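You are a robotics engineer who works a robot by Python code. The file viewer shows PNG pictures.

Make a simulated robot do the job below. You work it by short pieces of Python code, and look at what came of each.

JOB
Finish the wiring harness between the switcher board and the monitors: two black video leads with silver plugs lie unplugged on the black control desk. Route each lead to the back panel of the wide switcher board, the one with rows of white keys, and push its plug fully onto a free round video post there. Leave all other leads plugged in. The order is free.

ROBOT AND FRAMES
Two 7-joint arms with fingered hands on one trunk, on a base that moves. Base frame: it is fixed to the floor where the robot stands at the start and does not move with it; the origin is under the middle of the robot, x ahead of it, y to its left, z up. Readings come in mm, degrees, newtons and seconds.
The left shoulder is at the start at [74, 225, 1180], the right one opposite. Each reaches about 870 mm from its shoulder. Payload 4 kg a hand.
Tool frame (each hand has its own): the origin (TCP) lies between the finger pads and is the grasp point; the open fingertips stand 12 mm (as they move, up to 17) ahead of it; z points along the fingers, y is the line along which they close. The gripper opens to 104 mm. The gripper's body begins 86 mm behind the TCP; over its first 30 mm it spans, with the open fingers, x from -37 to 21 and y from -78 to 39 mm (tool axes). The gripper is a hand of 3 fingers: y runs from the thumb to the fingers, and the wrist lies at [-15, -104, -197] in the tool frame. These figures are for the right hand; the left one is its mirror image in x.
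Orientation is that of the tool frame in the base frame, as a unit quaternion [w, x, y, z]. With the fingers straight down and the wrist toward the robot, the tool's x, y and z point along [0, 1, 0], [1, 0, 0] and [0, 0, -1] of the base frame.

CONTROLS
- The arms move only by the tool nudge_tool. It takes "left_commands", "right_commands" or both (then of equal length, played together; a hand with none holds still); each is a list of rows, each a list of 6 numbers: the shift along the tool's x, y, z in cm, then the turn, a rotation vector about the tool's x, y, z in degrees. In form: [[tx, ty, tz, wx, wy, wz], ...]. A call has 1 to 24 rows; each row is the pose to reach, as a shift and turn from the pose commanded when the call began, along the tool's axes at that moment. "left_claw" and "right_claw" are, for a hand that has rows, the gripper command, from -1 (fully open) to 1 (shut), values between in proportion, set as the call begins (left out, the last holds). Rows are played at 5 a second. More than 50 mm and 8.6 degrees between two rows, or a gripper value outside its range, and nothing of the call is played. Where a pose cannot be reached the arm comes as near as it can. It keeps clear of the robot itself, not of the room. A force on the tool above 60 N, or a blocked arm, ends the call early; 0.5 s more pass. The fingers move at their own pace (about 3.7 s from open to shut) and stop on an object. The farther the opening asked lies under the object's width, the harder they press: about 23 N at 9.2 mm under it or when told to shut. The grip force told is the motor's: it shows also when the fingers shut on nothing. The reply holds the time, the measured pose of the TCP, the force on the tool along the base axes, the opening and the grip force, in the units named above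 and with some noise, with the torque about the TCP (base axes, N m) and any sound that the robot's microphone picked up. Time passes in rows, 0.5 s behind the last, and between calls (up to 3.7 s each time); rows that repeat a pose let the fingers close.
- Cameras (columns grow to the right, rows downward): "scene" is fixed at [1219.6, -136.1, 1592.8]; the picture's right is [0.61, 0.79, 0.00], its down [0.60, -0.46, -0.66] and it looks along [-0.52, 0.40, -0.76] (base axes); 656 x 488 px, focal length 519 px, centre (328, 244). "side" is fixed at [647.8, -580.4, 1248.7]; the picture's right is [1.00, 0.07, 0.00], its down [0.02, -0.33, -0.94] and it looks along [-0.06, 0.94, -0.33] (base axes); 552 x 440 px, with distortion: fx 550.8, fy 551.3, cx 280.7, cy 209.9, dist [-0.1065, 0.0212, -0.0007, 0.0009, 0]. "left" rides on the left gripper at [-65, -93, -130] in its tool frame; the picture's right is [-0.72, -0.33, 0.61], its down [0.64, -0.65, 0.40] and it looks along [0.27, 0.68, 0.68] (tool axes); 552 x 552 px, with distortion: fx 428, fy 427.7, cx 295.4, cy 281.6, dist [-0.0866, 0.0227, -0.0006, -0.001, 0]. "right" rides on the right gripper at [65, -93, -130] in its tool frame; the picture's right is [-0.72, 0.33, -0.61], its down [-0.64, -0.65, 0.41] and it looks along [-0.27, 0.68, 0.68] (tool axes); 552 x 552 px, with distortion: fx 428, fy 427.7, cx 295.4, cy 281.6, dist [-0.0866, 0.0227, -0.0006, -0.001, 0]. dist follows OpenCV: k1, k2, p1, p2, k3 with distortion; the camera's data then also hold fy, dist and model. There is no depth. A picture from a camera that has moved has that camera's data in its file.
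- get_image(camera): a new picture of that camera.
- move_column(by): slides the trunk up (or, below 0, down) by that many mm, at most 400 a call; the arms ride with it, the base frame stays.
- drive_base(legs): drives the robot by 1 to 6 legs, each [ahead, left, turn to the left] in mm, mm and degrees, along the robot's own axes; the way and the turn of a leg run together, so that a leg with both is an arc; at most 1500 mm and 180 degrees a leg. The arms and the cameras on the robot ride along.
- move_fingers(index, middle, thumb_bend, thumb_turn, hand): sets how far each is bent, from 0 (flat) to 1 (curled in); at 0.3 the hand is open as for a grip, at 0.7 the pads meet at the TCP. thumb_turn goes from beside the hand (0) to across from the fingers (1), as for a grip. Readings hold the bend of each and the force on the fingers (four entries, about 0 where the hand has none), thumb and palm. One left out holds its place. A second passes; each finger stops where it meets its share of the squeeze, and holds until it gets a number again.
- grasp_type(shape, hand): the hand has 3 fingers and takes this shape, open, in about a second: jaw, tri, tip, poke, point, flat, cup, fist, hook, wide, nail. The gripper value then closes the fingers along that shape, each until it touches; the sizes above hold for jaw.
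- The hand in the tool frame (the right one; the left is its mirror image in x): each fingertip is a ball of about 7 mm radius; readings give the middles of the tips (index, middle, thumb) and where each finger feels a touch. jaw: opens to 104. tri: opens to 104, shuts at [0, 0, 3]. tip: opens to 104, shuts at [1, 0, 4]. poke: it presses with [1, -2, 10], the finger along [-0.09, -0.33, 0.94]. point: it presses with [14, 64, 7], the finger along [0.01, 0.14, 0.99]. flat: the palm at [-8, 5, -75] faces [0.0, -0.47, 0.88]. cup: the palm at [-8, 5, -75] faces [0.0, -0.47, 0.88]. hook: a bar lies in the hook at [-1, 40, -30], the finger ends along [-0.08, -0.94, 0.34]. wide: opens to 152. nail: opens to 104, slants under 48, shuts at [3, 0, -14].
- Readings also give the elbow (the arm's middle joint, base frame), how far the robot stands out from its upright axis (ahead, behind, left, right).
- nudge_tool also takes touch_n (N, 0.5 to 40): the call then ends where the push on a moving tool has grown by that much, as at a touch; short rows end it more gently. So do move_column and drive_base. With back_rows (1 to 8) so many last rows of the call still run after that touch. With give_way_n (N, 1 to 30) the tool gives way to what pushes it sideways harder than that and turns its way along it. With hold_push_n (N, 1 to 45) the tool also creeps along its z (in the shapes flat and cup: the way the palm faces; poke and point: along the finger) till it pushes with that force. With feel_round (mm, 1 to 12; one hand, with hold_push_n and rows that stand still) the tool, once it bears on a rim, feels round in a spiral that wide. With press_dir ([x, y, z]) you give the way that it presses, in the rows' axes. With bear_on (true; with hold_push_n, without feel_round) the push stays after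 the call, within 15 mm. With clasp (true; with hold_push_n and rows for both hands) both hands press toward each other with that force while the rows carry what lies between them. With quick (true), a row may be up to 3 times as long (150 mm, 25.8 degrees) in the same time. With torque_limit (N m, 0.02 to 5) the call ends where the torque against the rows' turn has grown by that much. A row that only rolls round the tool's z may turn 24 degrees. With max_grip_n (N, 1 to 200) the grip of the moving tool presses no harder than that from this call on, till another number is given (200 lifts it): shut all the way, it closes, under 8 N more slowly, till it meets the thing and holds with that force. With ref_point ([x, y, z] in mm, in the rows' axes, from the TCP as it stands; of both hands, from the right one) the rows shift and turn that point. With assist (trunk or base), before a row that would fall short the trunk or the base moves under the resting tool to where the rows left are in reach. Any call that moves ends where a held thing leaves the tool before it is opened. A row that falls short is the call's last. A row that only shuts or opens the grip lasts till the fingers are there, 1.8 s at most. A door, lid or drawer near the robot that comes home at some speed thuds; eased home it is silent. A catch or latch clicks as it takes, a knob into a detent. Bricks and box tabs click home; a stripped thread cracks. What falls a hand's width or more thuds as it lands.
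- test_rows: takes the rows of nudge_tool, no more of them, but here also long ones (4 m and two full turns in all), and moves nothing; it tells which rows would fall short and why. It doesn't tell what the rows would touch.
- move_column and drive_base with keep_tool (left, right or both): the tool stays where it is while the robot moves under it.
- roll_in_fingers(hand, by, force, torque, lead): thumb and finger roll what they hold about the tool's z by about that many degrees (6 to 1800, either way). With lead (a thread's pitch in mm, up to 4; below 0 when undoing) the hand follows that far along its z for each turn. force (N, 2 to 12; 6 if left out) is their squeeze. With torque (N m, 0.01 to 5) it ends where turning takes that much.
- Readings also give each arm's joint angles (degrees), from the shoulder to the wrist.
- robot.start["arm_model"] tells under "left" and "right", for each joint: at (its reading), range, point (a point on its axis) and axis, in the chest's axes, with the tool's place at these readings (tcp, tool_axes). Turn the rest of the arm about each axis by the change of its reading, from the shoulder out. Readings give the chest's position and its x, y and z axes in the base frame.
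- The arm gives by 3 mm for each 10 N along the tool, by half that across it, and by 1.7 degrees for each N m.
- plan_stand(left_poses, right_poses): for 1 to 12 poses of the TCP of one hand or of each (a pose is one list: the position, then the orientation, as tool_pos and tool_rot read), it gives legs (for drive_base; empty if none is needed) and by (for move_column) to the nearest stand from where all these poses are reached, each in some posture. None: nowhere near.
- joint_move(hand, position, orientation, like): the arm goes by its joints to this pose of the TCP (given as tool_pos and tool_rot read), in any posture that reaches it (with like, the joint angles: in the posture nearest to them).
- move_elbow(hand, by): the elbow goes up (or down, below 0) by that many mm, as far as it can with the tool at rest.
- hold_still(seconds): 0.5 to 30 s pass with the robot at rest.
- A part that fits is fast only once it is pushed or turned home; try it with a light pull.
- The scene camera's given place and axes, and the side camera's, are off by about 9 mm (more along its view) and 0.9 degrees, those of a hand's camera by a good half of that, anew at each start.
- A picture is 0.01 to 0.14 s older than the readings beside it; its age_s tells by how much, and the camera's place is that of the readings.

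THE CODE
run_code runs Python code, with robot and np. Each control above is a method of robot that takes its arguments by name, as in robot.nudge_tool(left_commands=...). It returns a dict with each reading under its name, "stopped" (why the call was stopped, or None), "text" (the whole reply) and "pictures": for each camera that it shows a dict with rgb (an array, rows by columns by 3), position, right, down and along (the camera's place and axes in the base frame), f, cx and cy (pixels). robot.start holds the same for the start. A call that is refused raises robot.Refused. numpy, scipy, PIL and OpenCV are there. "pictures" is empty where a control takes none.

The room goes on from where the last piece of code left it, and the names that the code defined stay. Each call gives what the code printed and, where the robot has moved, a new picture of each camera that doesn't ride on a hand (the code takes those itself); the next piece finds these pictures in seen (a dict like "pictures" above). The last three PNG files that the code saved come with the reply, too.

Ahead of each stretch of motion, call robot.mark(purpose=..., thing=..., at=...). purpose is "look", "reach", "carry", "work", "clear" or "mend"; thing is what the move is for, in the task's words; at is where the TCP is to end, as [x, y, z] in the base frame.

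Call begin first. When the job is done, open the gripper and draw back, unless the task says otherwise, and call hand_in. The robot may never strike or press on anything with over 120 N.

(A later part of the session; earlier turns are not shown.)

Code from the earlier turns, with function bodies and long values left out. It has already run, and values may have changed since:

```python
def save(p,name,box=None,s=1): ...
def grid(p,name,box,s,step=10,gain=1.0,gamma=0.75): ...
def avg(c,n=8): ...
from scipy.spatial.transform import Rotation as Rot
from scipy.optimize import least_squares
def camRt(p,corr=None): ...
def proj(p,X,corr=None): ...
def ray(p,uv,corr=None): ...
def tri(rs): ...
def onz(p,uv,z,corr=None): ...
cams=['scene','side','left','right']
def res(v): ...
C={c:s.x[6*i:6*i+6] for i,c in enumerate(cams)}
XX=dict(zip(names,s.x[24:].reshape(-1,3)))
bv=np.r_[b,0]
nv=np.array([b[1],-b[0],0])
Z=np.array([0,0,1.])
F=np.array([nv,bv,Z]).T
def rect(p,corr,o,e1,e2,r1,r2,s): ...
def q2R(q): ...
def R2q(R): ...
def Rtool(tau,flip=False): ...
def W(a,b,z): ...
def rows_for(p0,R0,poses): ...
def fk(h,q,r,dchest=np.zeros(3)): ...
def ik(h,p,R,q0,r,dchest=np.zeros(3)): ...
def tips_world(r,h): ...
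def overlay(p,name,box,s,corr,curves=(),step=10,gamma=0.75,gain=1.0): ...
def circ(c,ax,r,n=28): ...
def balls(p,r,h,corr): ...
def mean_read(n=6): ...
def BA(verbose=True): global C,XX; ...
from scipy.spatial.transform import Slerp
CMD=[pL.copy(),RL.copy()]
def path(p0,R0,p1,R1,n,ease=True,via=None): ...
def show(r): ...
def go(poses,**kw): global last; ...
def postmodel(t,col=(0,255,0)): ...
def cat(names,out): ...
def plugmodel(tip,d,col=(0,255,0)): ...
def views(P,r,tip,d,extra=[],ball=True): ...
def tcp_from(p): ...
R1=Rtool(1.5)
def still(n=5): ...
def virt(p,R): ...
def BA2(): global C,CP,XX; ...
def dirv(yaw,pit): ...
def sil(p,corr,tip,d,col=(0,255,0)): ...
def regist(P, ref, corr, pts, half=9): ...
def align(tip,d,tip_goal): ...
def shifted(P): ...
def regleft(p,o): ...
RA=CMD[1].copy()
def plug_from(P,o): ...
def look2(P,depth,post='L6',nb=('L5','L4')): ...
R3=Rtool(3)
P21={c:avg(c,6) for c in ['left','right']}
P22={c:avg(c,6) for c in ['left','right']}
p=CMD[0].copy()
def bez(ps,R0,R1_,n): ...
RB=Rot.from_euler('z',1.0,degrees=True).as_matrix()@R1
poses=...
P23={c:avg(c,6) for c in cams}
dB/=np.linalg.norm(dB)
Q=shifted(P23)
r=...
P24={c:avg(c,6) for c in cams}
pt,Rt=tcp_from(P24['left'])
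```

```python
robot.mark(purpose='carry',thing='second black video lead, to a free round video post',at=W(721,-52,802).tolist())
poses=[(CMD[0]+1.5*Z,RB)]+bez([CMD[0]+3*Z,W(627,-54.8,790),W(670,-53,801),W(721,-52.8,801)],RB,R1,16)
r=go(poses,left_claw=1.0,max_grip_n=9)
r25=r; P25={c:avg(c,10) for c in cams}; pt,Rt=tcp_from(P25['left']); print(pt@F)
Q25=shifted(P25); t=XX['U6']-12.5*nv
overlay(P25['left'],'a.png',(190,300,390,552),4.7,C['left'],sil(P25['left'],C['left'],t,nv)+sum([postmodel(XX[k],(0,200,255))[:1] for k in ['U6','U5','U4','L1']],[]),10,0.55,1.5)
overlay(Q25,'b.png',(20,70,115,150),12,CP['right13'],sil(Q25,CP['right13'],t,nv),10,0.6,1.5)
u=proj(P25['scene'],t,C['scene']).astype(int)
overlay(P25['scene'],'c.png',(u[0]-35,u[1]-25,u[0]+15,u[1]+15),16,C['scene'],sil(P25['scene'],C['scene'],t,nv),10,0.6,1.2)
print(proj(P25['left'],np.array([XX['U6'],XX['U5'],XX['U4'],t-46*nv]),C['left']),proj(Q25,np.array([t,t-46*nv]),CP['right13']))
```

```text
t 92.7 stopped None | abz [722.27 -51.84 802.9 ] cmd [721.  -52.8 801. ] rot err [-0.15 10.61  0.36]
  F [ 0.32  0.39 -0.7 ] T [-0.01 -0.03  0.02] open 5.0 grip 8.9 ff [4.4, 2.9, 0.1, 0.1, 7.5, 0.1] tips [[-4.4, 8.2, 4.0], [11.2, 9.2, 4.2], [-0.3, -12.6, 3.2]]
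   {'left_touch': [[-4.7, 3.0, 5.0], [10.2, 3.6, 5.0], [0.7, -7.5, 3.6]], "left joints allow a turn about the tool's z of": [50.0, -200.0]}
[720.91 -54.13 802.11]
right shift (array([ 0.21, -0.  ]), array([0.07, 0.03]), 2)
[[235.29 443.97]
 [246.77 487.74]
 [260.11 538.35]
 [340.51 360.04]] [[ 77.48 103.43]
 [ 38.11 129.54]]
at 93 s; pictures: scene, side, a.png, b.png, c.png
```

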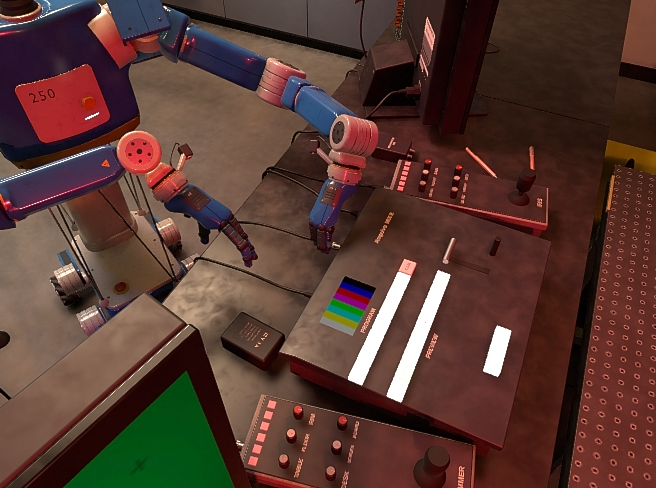

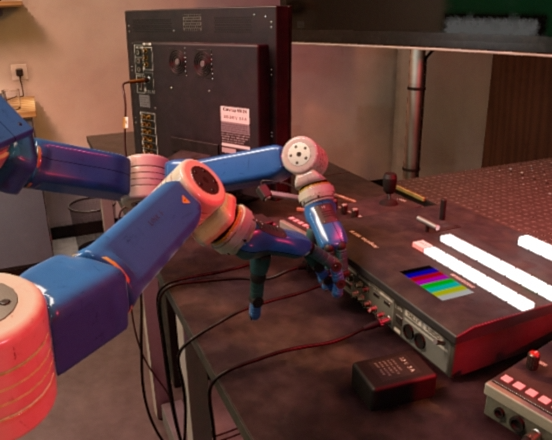

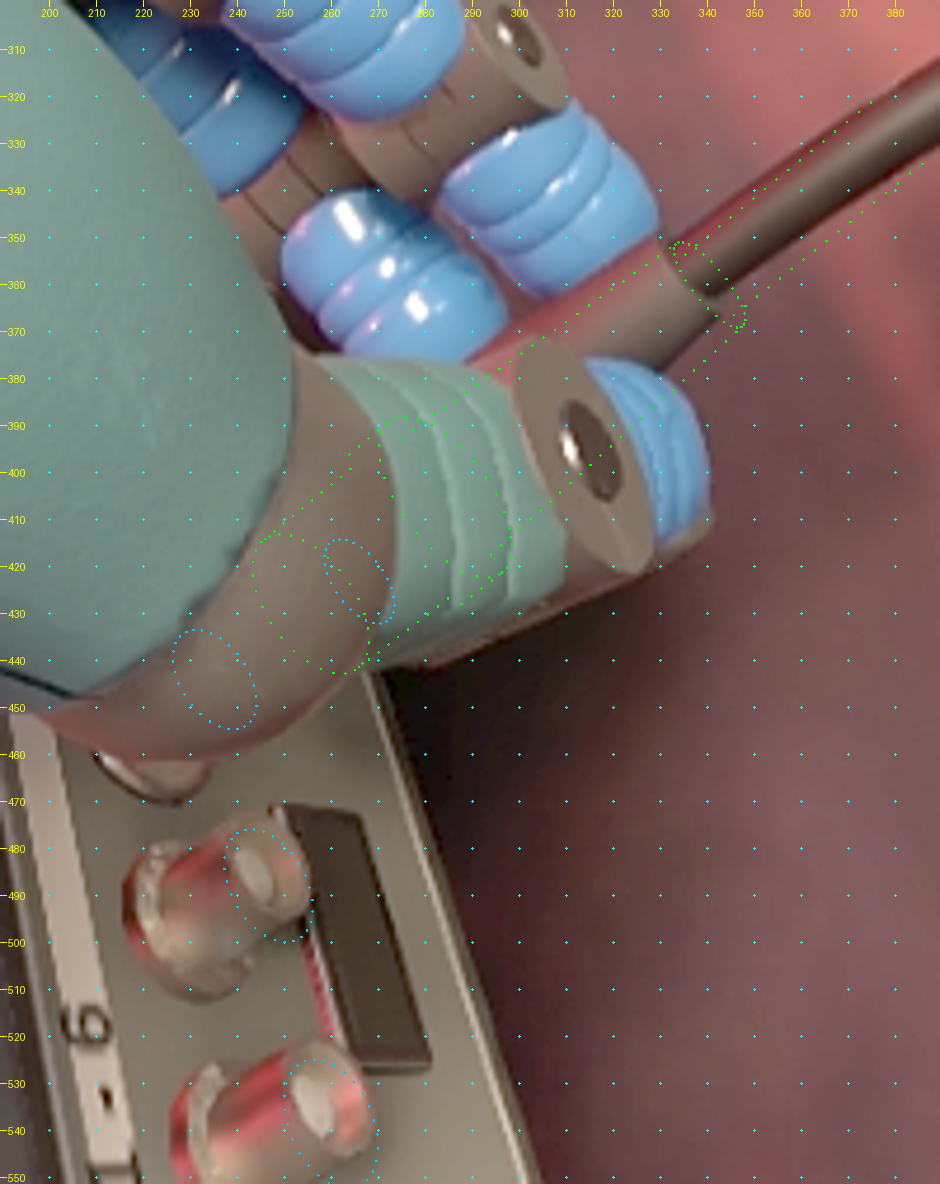

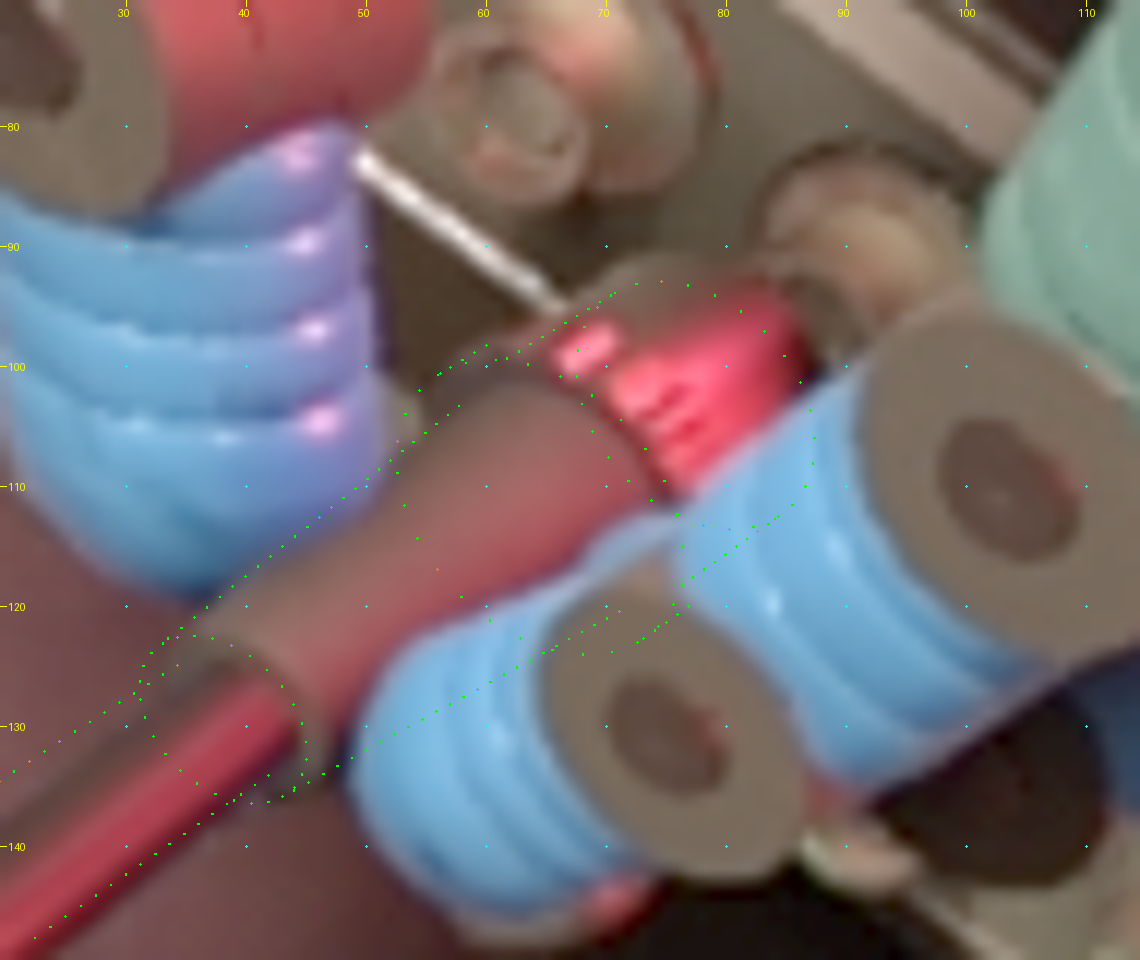

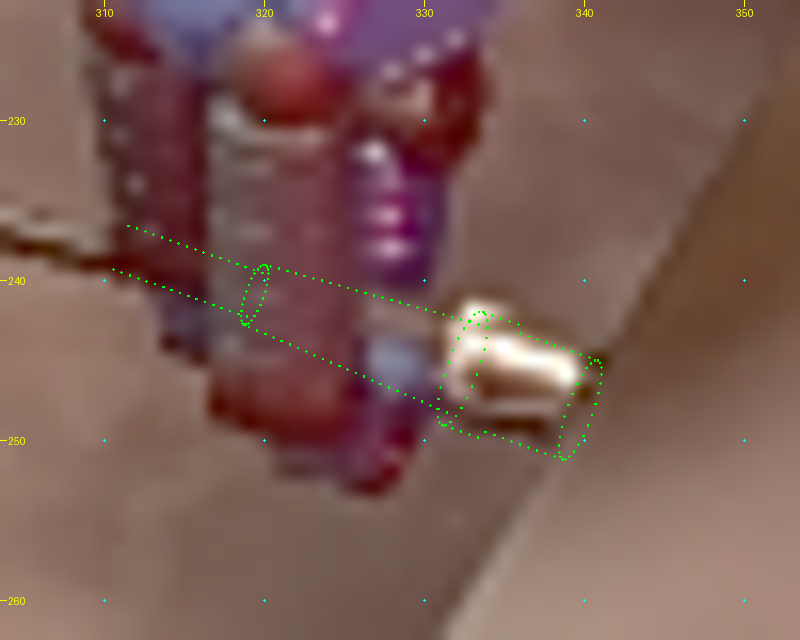

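```python
c25=regleft(P25['left'],dict(U5=(246.3,484.3),U4=(259.3,533.3)))
print(proj(P25['left'],np.array([XX['U5'],XX['U4']]),c25))
def f(v):
    d=dirv(v[3],v[4]); t=F@v[:3]
    return np.r_[(proj(P25['left'],t-46*d,c25)-(336.2,356.8))/0.8,(proj(Q25,t-46*d,CP['right13'])-(38.6,129.3))/0.5,(proj(Q25,t,CP['right13'])-(77.3,101.3))/0.7,(proj(P25['scene'],t,C['scene'])-(339.8,247.2))/0.5]
s=least_squares(f,[754,-51,795,0,0]); print(s.x,s.fun,np.sqrt(np.diag(np.linalg.inv(s.jac.T@s.jac))),XX['U6']@F)
t25=F@s.x[:3]; d25=dirv(*s.x[3:])
overlay(P25['left'],'a.png',(230,300,390,460),6,c25,sil(P25['left'],c25,t25,d25),10,0.55,1.5)
overlay(Q25,'b.png',(20,70,115,150),12,CP['right13'],sil(Q25,CP['right13'],t25,d25)+postmodel(XX['U6'],(0,200,255))+postmodel(XX['U5'],(0,200,255))[:1],10,0.6,1.5)
```

```text
[[246.21 483.81]
 [259.42 533.86]]
[754.33 -49.99 796.45   1.29   0.82] [ 1.68 -0.06  1.15 -0.71  0.06 -0.26  0.7   0.76] [0.3  0.41 0.55 0.57 0.75] [766.37 -50.8  795.36]
at 93 s; pictures: a.png, b.png
```

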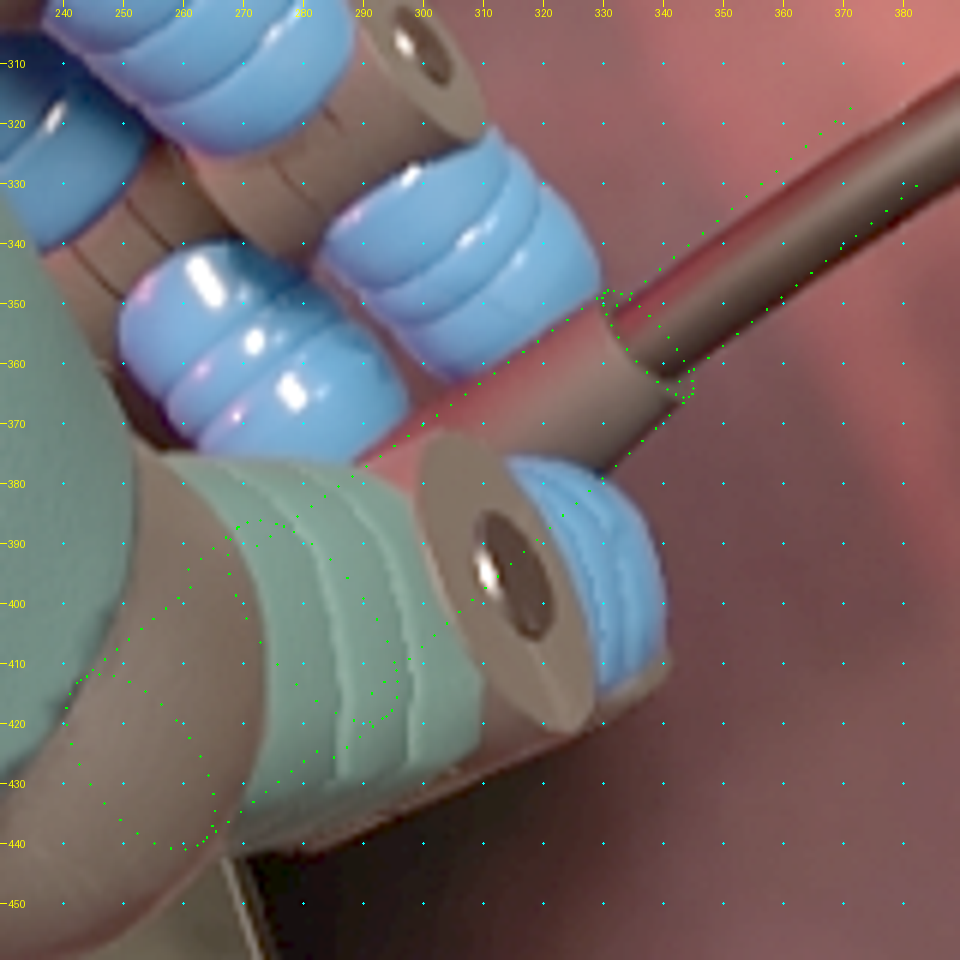

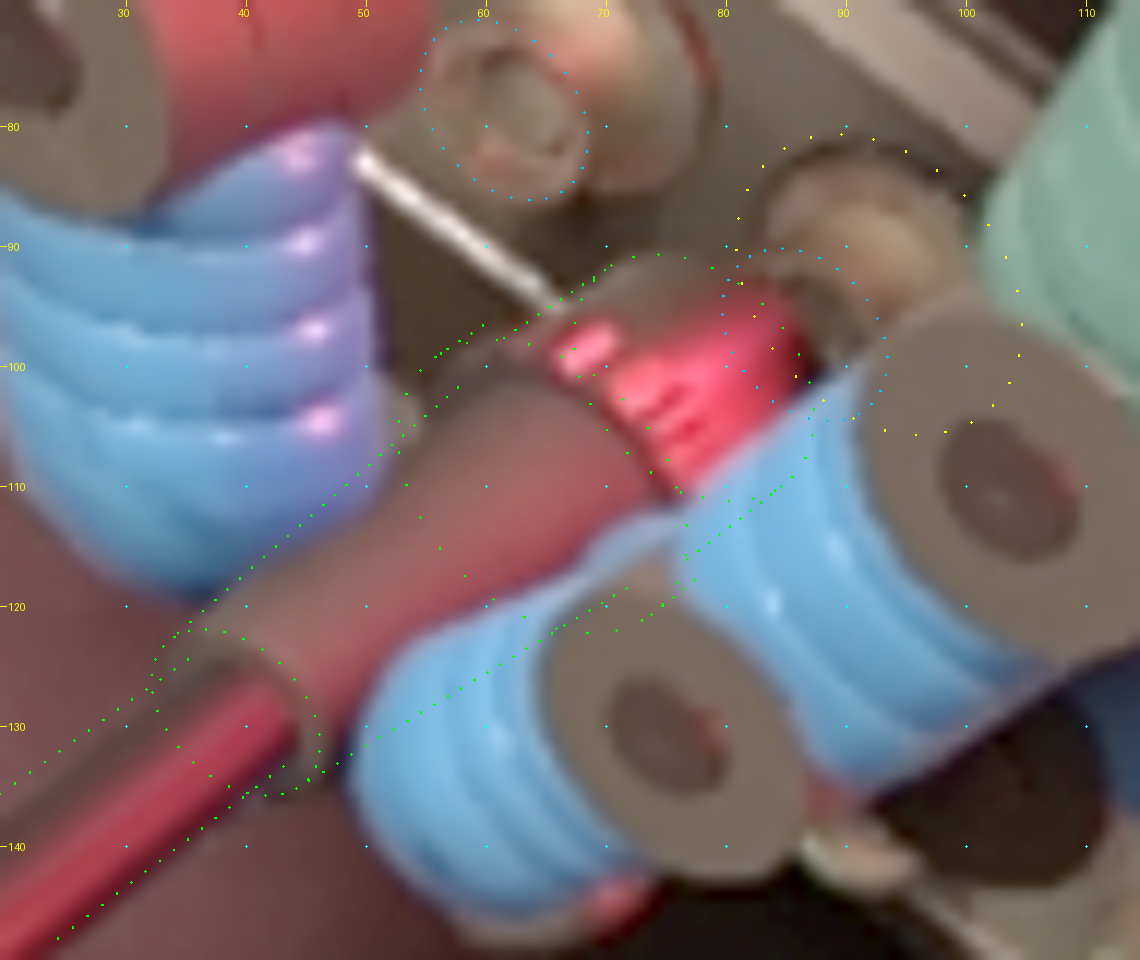

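```python
pB,RBi=align(t25,dirv(1.3,0.3),XX['U6']-2*nv); print(pB@F)
robot.mark(purpose='work',thing='second plug, onto the free round video post',at=(pB+11*nv).tolist())
poses=path(CMD[0],CMD[1],pB,RBi,6,via=pB-5*nv)+[(pB+nv*0.9*i,RBi) for i in range(1,12)]
r=go(poses,touch_n=3)
r26=r; P26={c:avg(c,10) for c in cams}; pt,Rt=tcp_from(P26['left']); print(pt@F)
RP=[(224,233),(297,266),(141,171),(163,184),(186,203),(114,152),(30,95),(174,136)]
Q=look2(P26,1.8,'U6',('U5','U4'))
overlay(Q,'b.png',(30,65,115,140),12,CP['right13'],sil(Q,CP['right13'],XX['U6']+1.8*nv,nv)+postmodel(XX['U5'],(0,200,255))[:1],10,0.6,1.5)
```

```text
[731.01 -52.85 800.09]
t 95.7 stopped stopped in row 13 (left hand): the force on the tool changed by as much as was asked; the commanded pose now lies on the row's line, as far along as the tool got | abz [734.38 -52.27 801.8 ] cmd [740.91 -52.85 800.09] rot err [-0.02 10.97 -1.16]
  F [-2.39 -0.66 -0.6 ] T [ 0.01 -0.    0.03] open 6.8 grip 9.0 ff [5.2, 3.2, 0.0, 0.1, 8.2, 0.0] tips [[-5.6, 8.1, 3.6], [11.2, 9.2, 4.2], [-0.3, -12.6, 3.2]]
   {'left_touch': [[-4.8, 3.7, 4.3], [10.0, 4.3, 4.1], [1.0, -6.9, 4.5]], "left joints allow a turn about the tool's z of": [30.0, -190.0], 'stopped in row 13 (left hand)': "the force on the tool changed by as much as was asked; the commanded pose now lies on the row's line, as far along as the tool got"}
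[734.91 -52.09 801.15]
right shift (array([ 0.32, -0.01]), array([3.1 , 2.23]), 6)
[[269.76 465.54]
 [286.28 515.53]
 [336.05 354.97]] [[ 87.94  96.64]
 [ 51.57 120.62]]
at 96 s; pictures: scene, side, a.png, b.png
```

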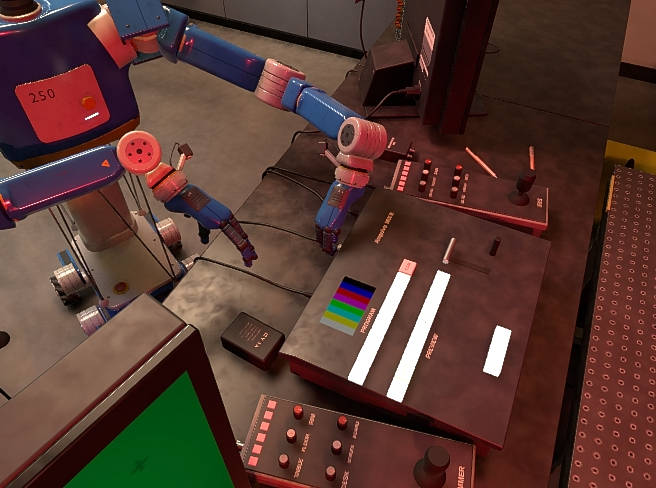

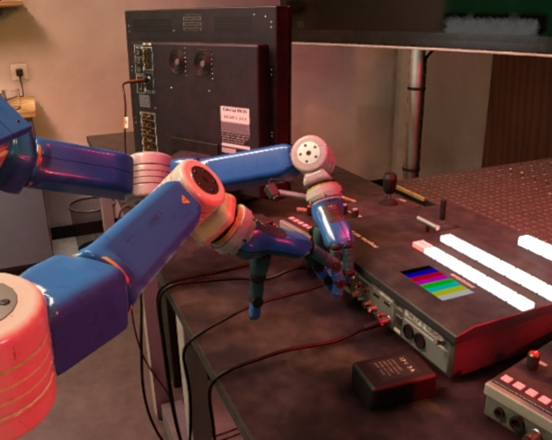

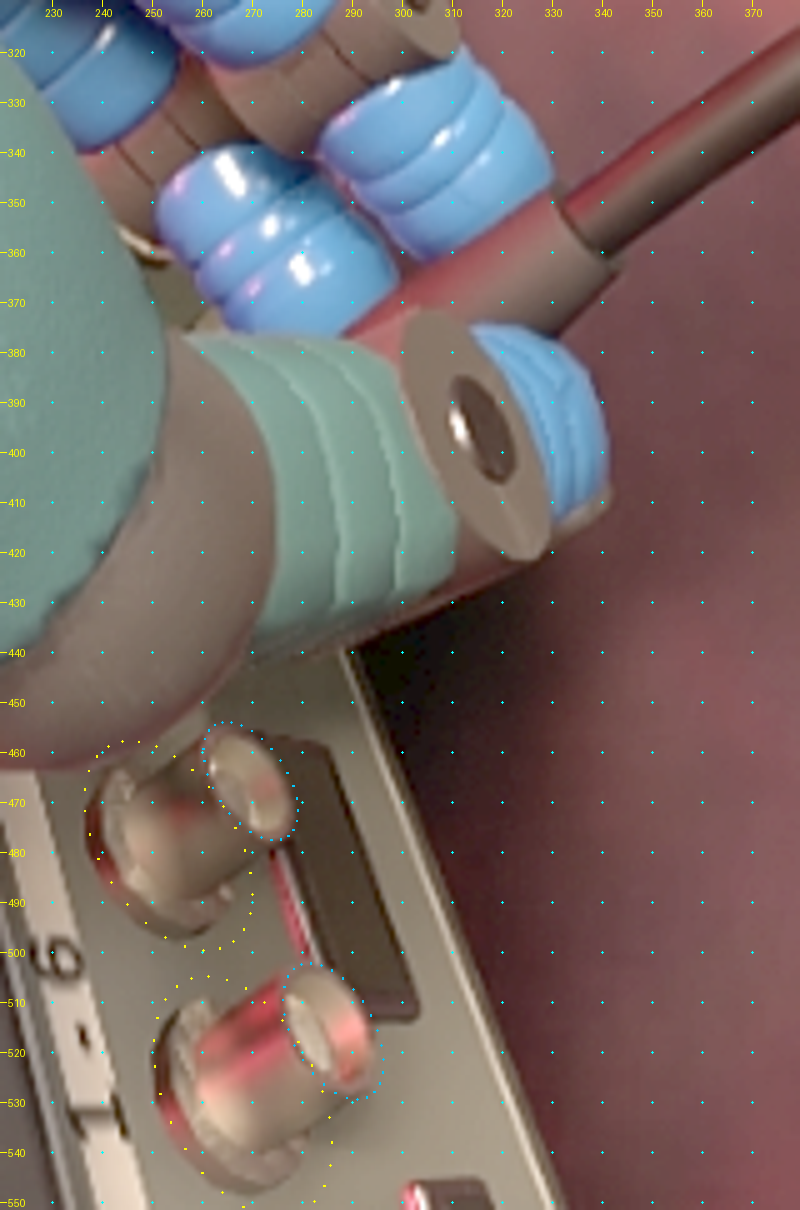

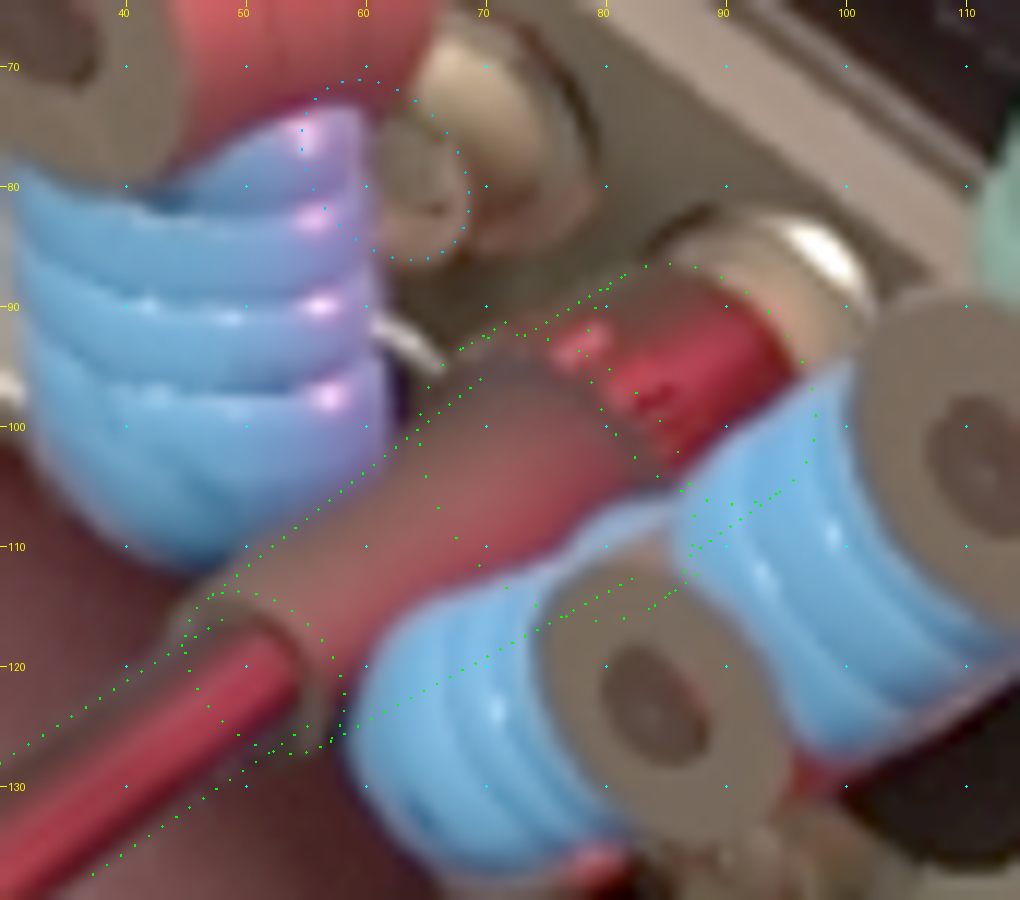

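```python
CMD[0]=pB+nv*3.5; pd=(RBi.T@nv).tolist()
r=go([(CMD[0].copy(),RBi)]*12,hold_push_n=14,press_dir=pd,left_claw=1.0,max_grip_n=13)
r27=r; P27={c:avg(c,10) for c in cams}; pt,Rt=tcp_from(P27['left']); print(pt@F)
RP=[(224,233),(297,266),(163,184),(186,203),(114,152),(240,225)]
Q=look2(P27,4,'U6',('U5','U4'))
overlay(Q,'b.png',(30,65,115,140),12,CP['right13'],sil(Q,CP['right13'],XX['U6']+4*nv,nv)+postmodel(XX['U5'],(0,200,255))[:1],10,0.6,1.5)
```

```text
t 98.5 stopped None | abz [739.33 -52.75 800.7 ] cmd [734.51 -52.85 800.09] rot err [ 0.02 11.08 -1.27]
  F [-11.86  -0.16   0.2 ] T [-0.    0.04  0.04] open 5.5 grip 12.8 ff [8.2, 4.4, 0.0, 0.0, 12.3, 0.0] tips [[-5.6, 8.1, 3.6], [11.2, 9.2, 4.2], [-1.1, -12.4, 3.2]]
   {'left_mean force': [-7.95, -4.15, -0.34], 'left_touch': [[-6.2, 3.7, 4.4], [11.9, 3.9, 3.9], [-0.9, -6.8, 3.4]], 'right_mean force': [0.01, 0.08, 0.19], "left joints allow a turn about the tool's z of": [30.0, -190.0]}
[741.39 -53.39 801.91]
right shift (array([-0.26,  0.31]), array([0.48, 0.58]), 5)
[[284.28 459.68]
 [302.39 509.94]
 [347.11 350.98]] [[ 88.89  95.96]
 [ 52.96 119.64]]
at 99 s; pictures: scene, side, a.png, b.png
```

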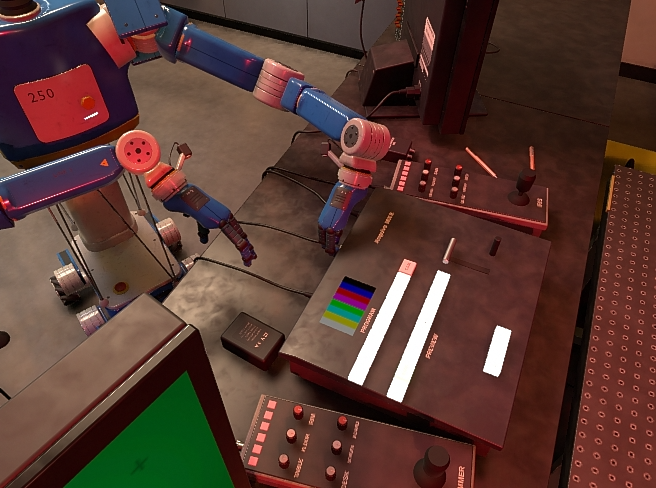

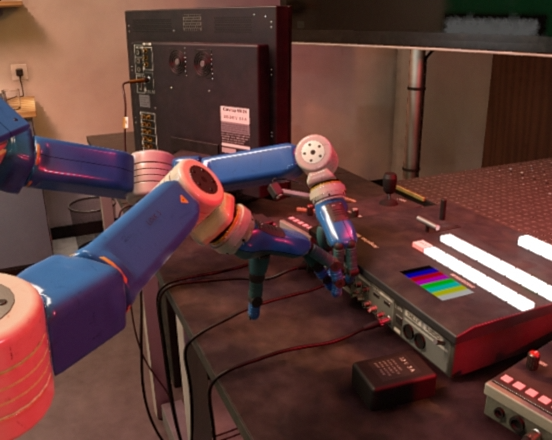

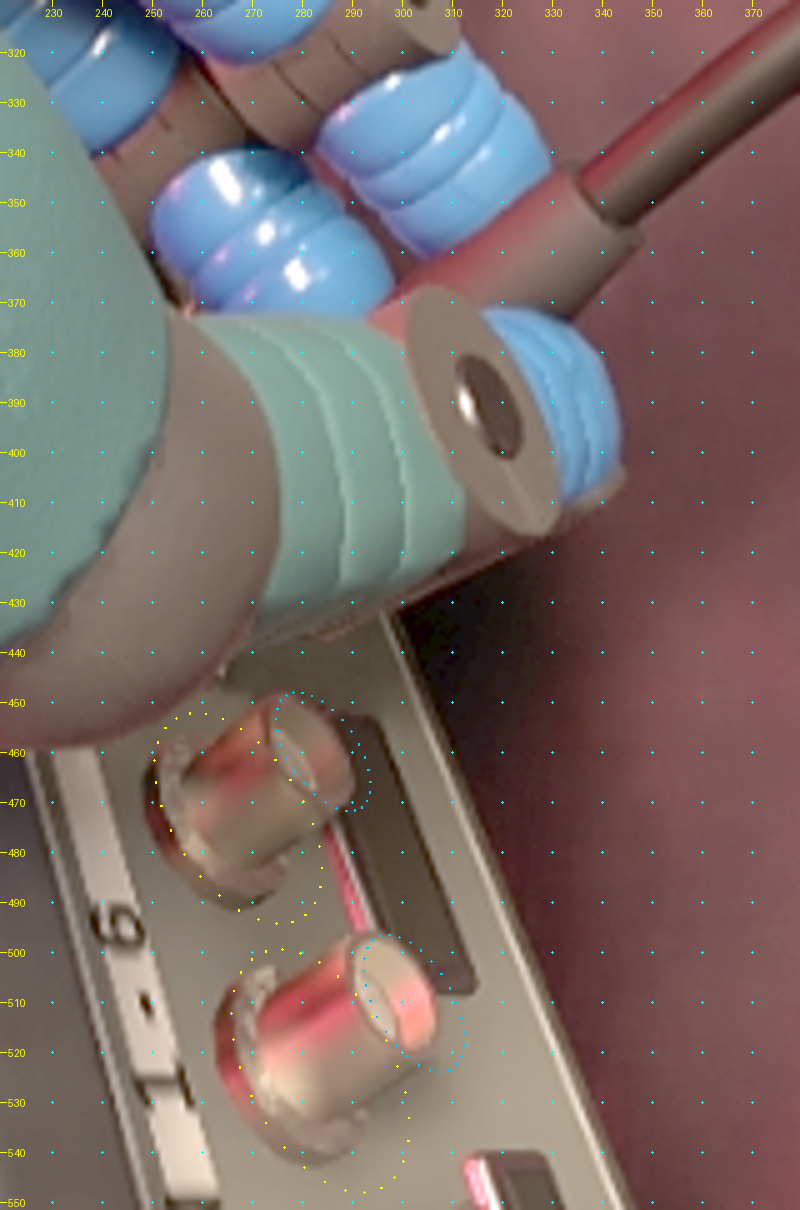

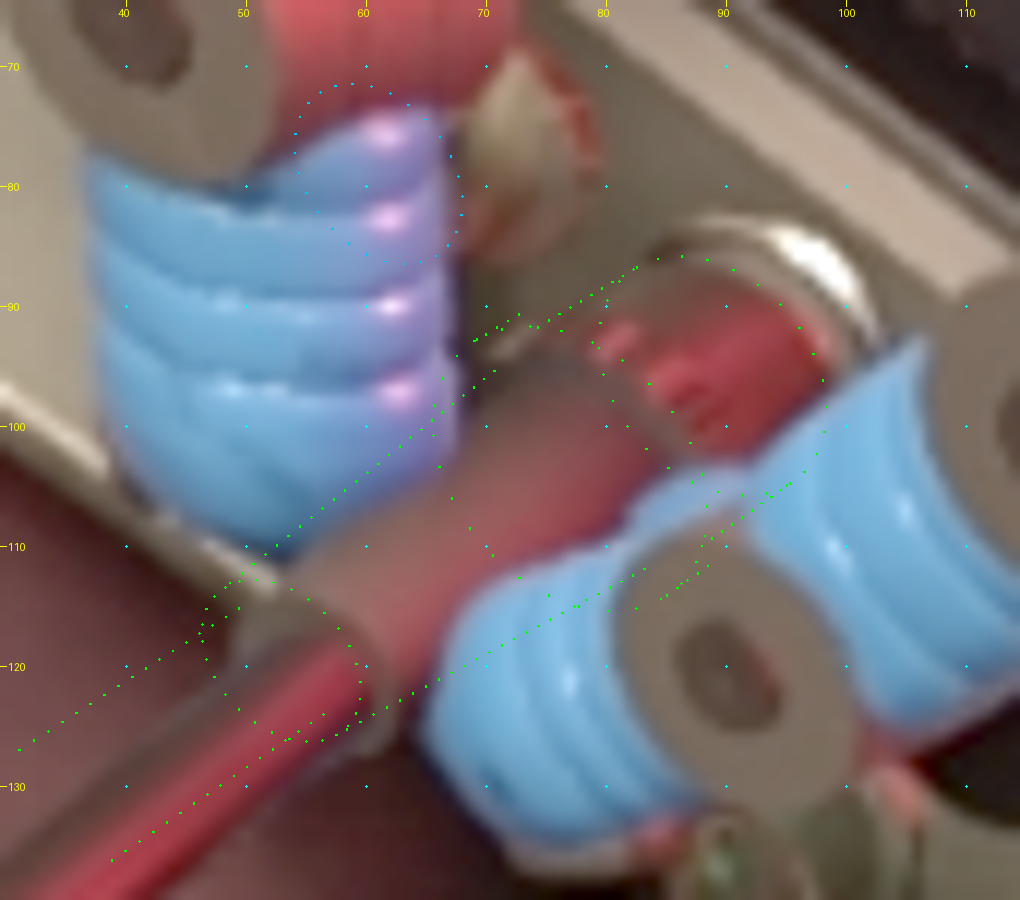

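```python
CMD[0]=W(745,-52.85,800.09); p=CMD[0].copy()
poses=[(p+nv*0.75*i+bv*min(1.3,0.33*i),RBi) for i in range(1,10)]
r=go(poses,left_claw=1.0,max_grip_n=15)
r28=r; P28={c:avg(c,10) for c in cams}; pt,Rt=tcp_from(P28['left']); print(pt@F)
Q=look2(P28,8,'U6',('U5','U4'))
overlay(Q,'b.png',(30,65,115,140),12,CP['right13'],sil(Q,CP['right13'],XX['U6']+8*nv,nv)+postmodel(XX['U5'],(0,200,255))[:1],10,0.6,1.5)
```

```text
t 100.6 stopped None | abz [745.95 -53.09 803.1 ] cmd [751.75 -51.55 800.09] rot err [ 0.17 11.05 -1.62]
  F [-14.04  -1.71   1.  ] T [-0.07  0.   -0.11] open 5.6 grip 15.3 ff [9.9, 5.8, 0.1, 0.1, 13.3, 0.0] tips [[-6.1, 9.2, 4.0], [10.5, 10.2, 4.2], [-4.6, -10.6, 2.7]]
   {'left_touch': [[-6.5, 4.6, 5.4], [10.1, 4.1, 5.1], [-4.7, -6.9, 3.4]], "left joints allow a turn about the tool's z of": [30.0, -180.0]}
[746.85 -52.71 801.54]
right shift (array([-1.17, -0.51]), array([0.59, 0.69]), 4)
[[293.6  449.85]
 [312.79 499.79]
 [348.67 346.75]] [[ 90.72  93.36]
 [ 55.55 116.49]]
at 101 s; pictures: scene, side, a.png, b.png
```

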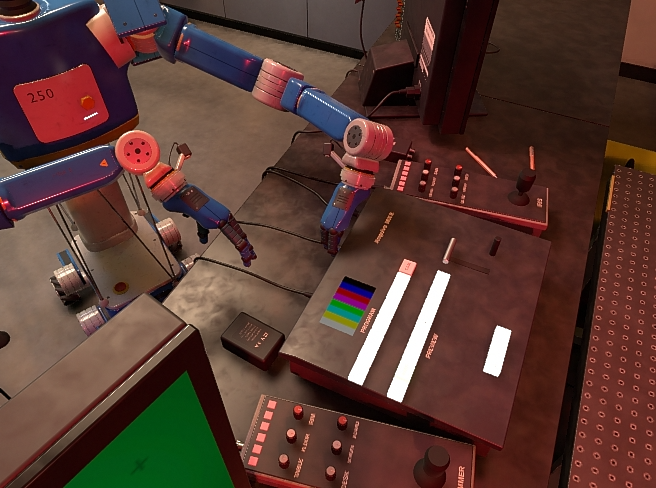

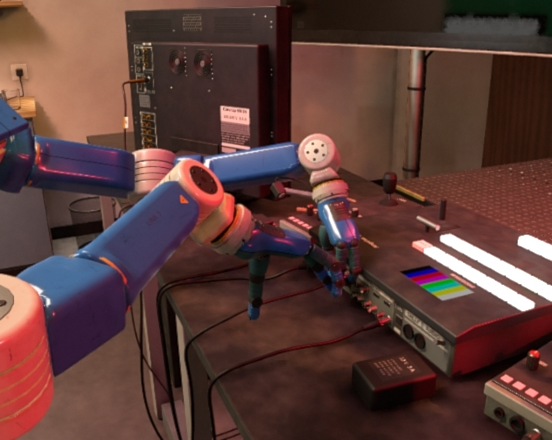

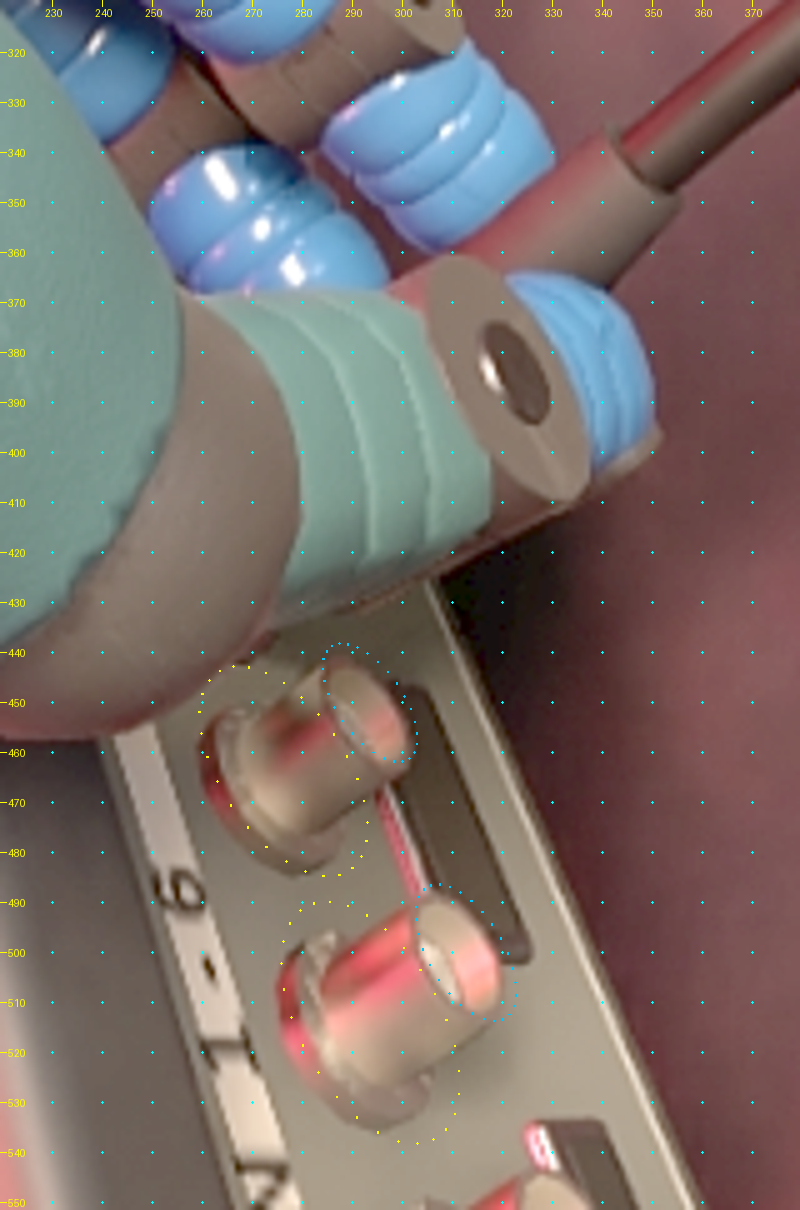

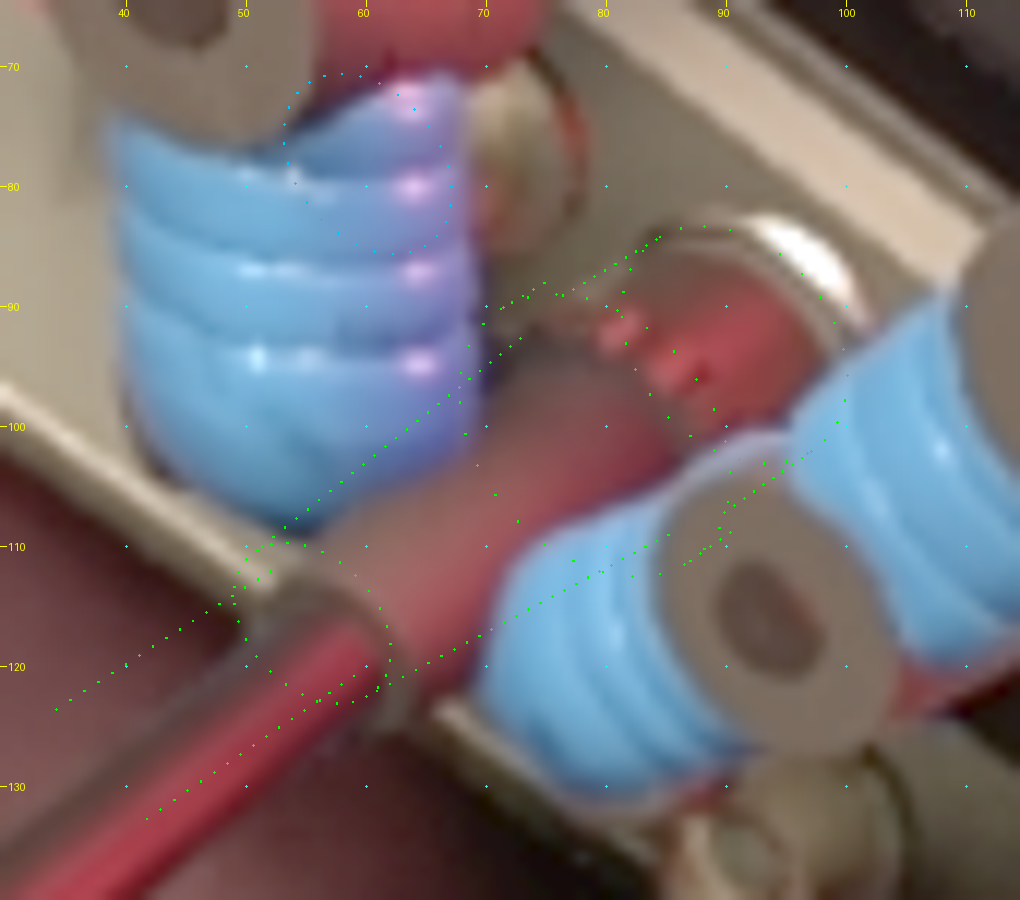

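```python
robot.mark(purpose='mend',thing='second plug, a firmer grip further back on its boot',at=W(739,-52.5,801).tolist())
r=go(path(CMD[0],RBi,W(742,-52.2,799.8),RBi,5),left_claw=1.0,max_grip_n=5)
r29=r; P29={c:avg(c,10) for c in cams}; pt,Rt=tcp_from(P29['left']); print(pt@F)
Q=look2(P29,5,'U6',('U5','U4'))
overlay(Q,'b.png',(30,65,115,140),12,CP['right13'],sil(Q,CP['right13'],XX['U6']+5*nv,nv)+postmodel(XX['U5'],(0,200,255))[:1],10,0.6,1.5)
```

```text
t 102.1 stopped None | abz [742.39 -52.11 803.7 ] cmd [742.  -52.2 799.8] rot err [-0.09 10.64 -1.28]
  F [ 1.48 -1.47  3.7 ] T [-0.01 -0.05 -0.04] open 4.0 grip 5.1 ff [0.1, 2.8, 0.0, 0.0, 3.0, 0.0] tips [[-6.3, 5.4, 3.0], [10.6, 7.7, 4.4], [0.7, -7.9, 1.6]]
   {'left_touch': [None, [12.6, 3.6, 6.3], [0.8, -4.0, 7.4]], "left joints allow a turn about the tool's z of": [30.0, -190.0]}
[742.85 -51.65 802.81]
right shift (array([0.13, 0.02]), array([0.55, 0.65]), 4)
[[287.25 453.53]
 [305.27 502.91]
 [347.32 347.35]] [[ 89.96  95.23]
 [ 54.22 118.77]]
at 102 s; pictures: scene, side, a.png, b.png
```

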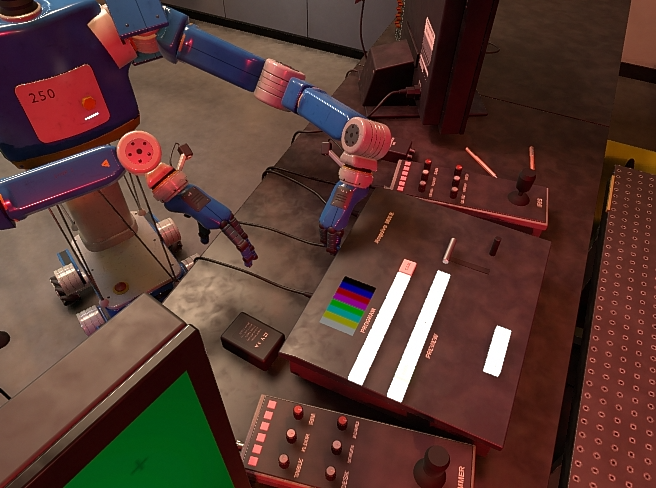

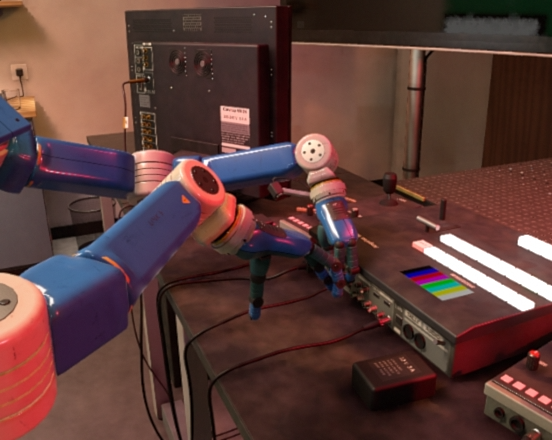

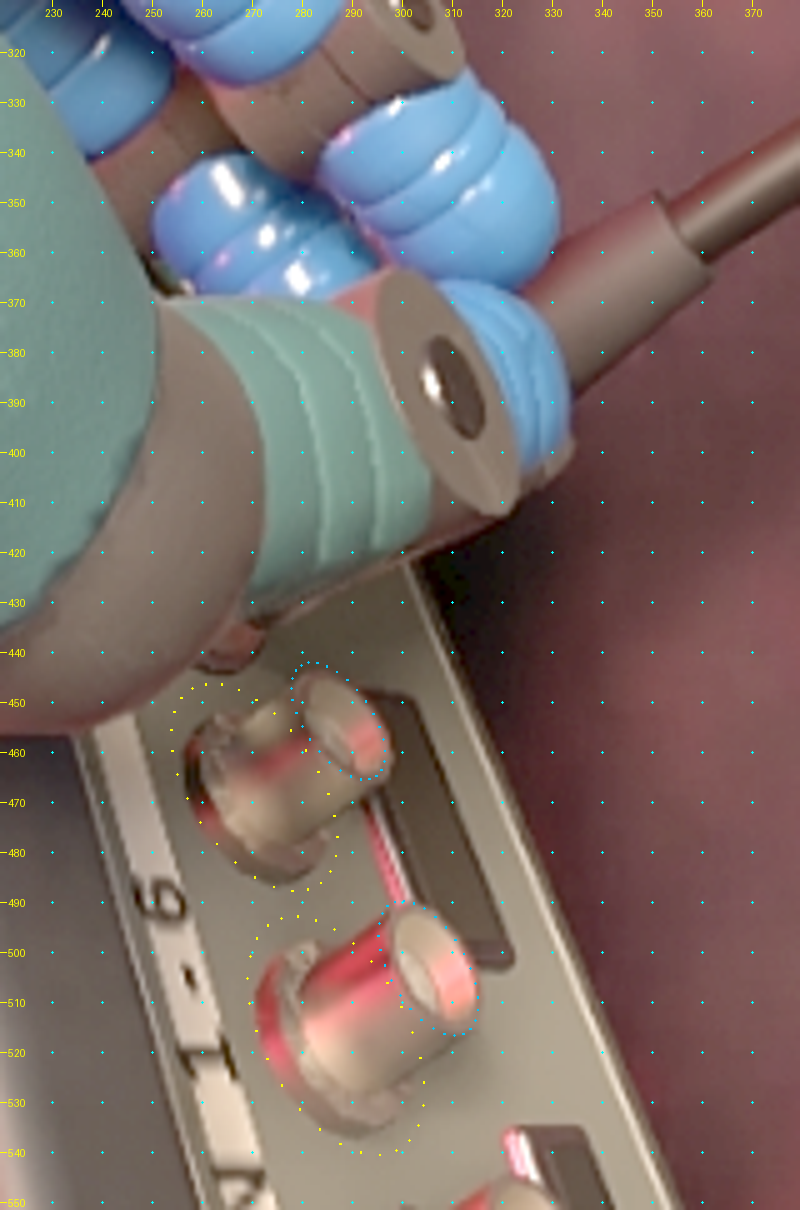

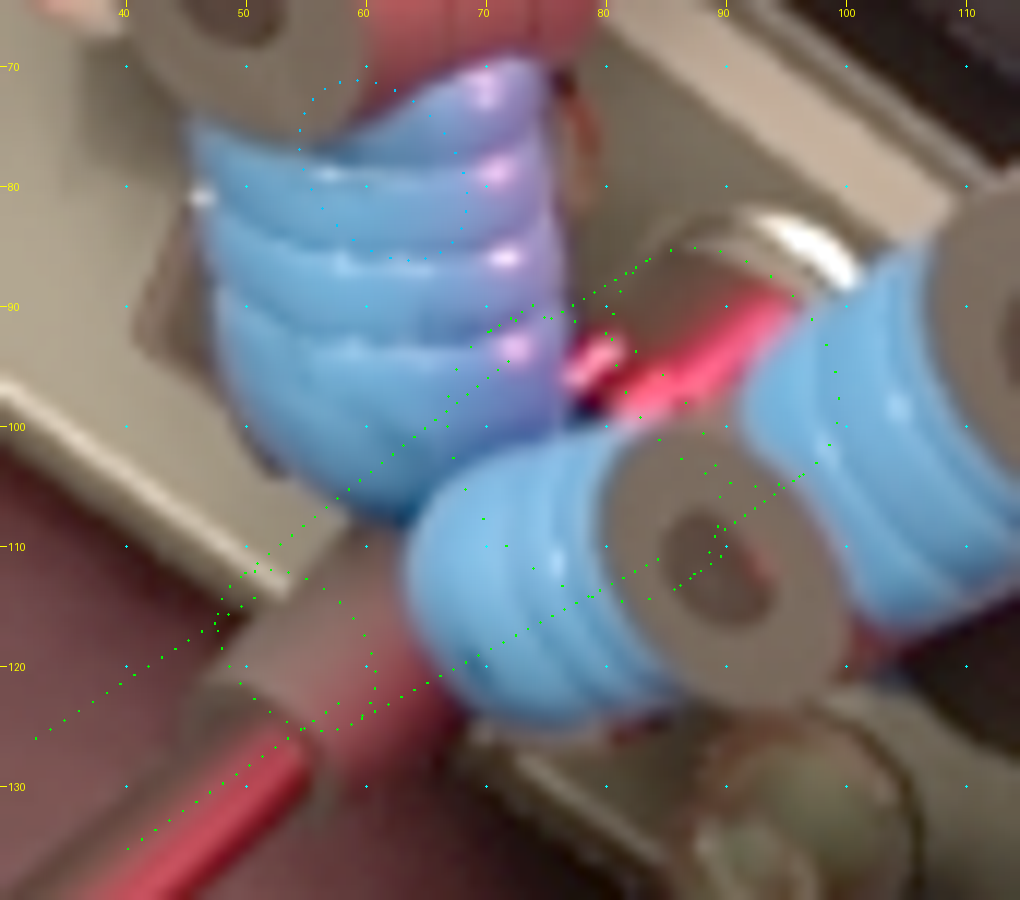

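```python
p=CMD[0].copy()
r=go([(p+2*Z,RBi),(p+2*Z,RBi)]+path(p+2*Z,RBi,W(734,-51.8,795.5),RBi,5),left_claw=0.62)
r30=r; P30={c:avg(c,10) for c in cams}; pt,Rt=tcp_from(P30['left']); print(pt@F)
Q=look2(P30,5,'U6',('U5','U4'))
overlay(Q,'b.png',(15,65,115,150),11,CP['right13'],sil(Q,CP['right13'],XX['U6']+5*nv,nv)+postmodel(XX['U5'],(0,200,255))[:1],10,0.6,1.5)
```

```text
t 104.0 stopped None | abz [732.57 -49.5  796.9 ] cmd [734.  -51.8 795.5] rot err [ 0.05 10.72 -1.27]
  F [ 0.89 -0.25  0.  ] T [ 0.01 -0.02  0.01] open 19.4 grip 0.1 ff [0.0, 0.0, 0.1, 0.0, 0.1, 0.0] tips [[-5.9, 16.5, 4.3], [11.5, 17.7, 3.8], [0.2, -17.9, 2.5]]
   {"left joints allow a turn about the tool's z of": [40.0, -190.0]}
[733.97 -50.96 796.98]
right shift (array([ 0.1 , -0.06]), array([0.52, 0.61]), 4)
[[259.65 462.98]
 [275.63 513.42]
 [320.26 356.46]] [[ 89.94  95.14]
 [ 54.2  118.68]]
at 104 s; pictures: scene, side, a.png, b.png
```

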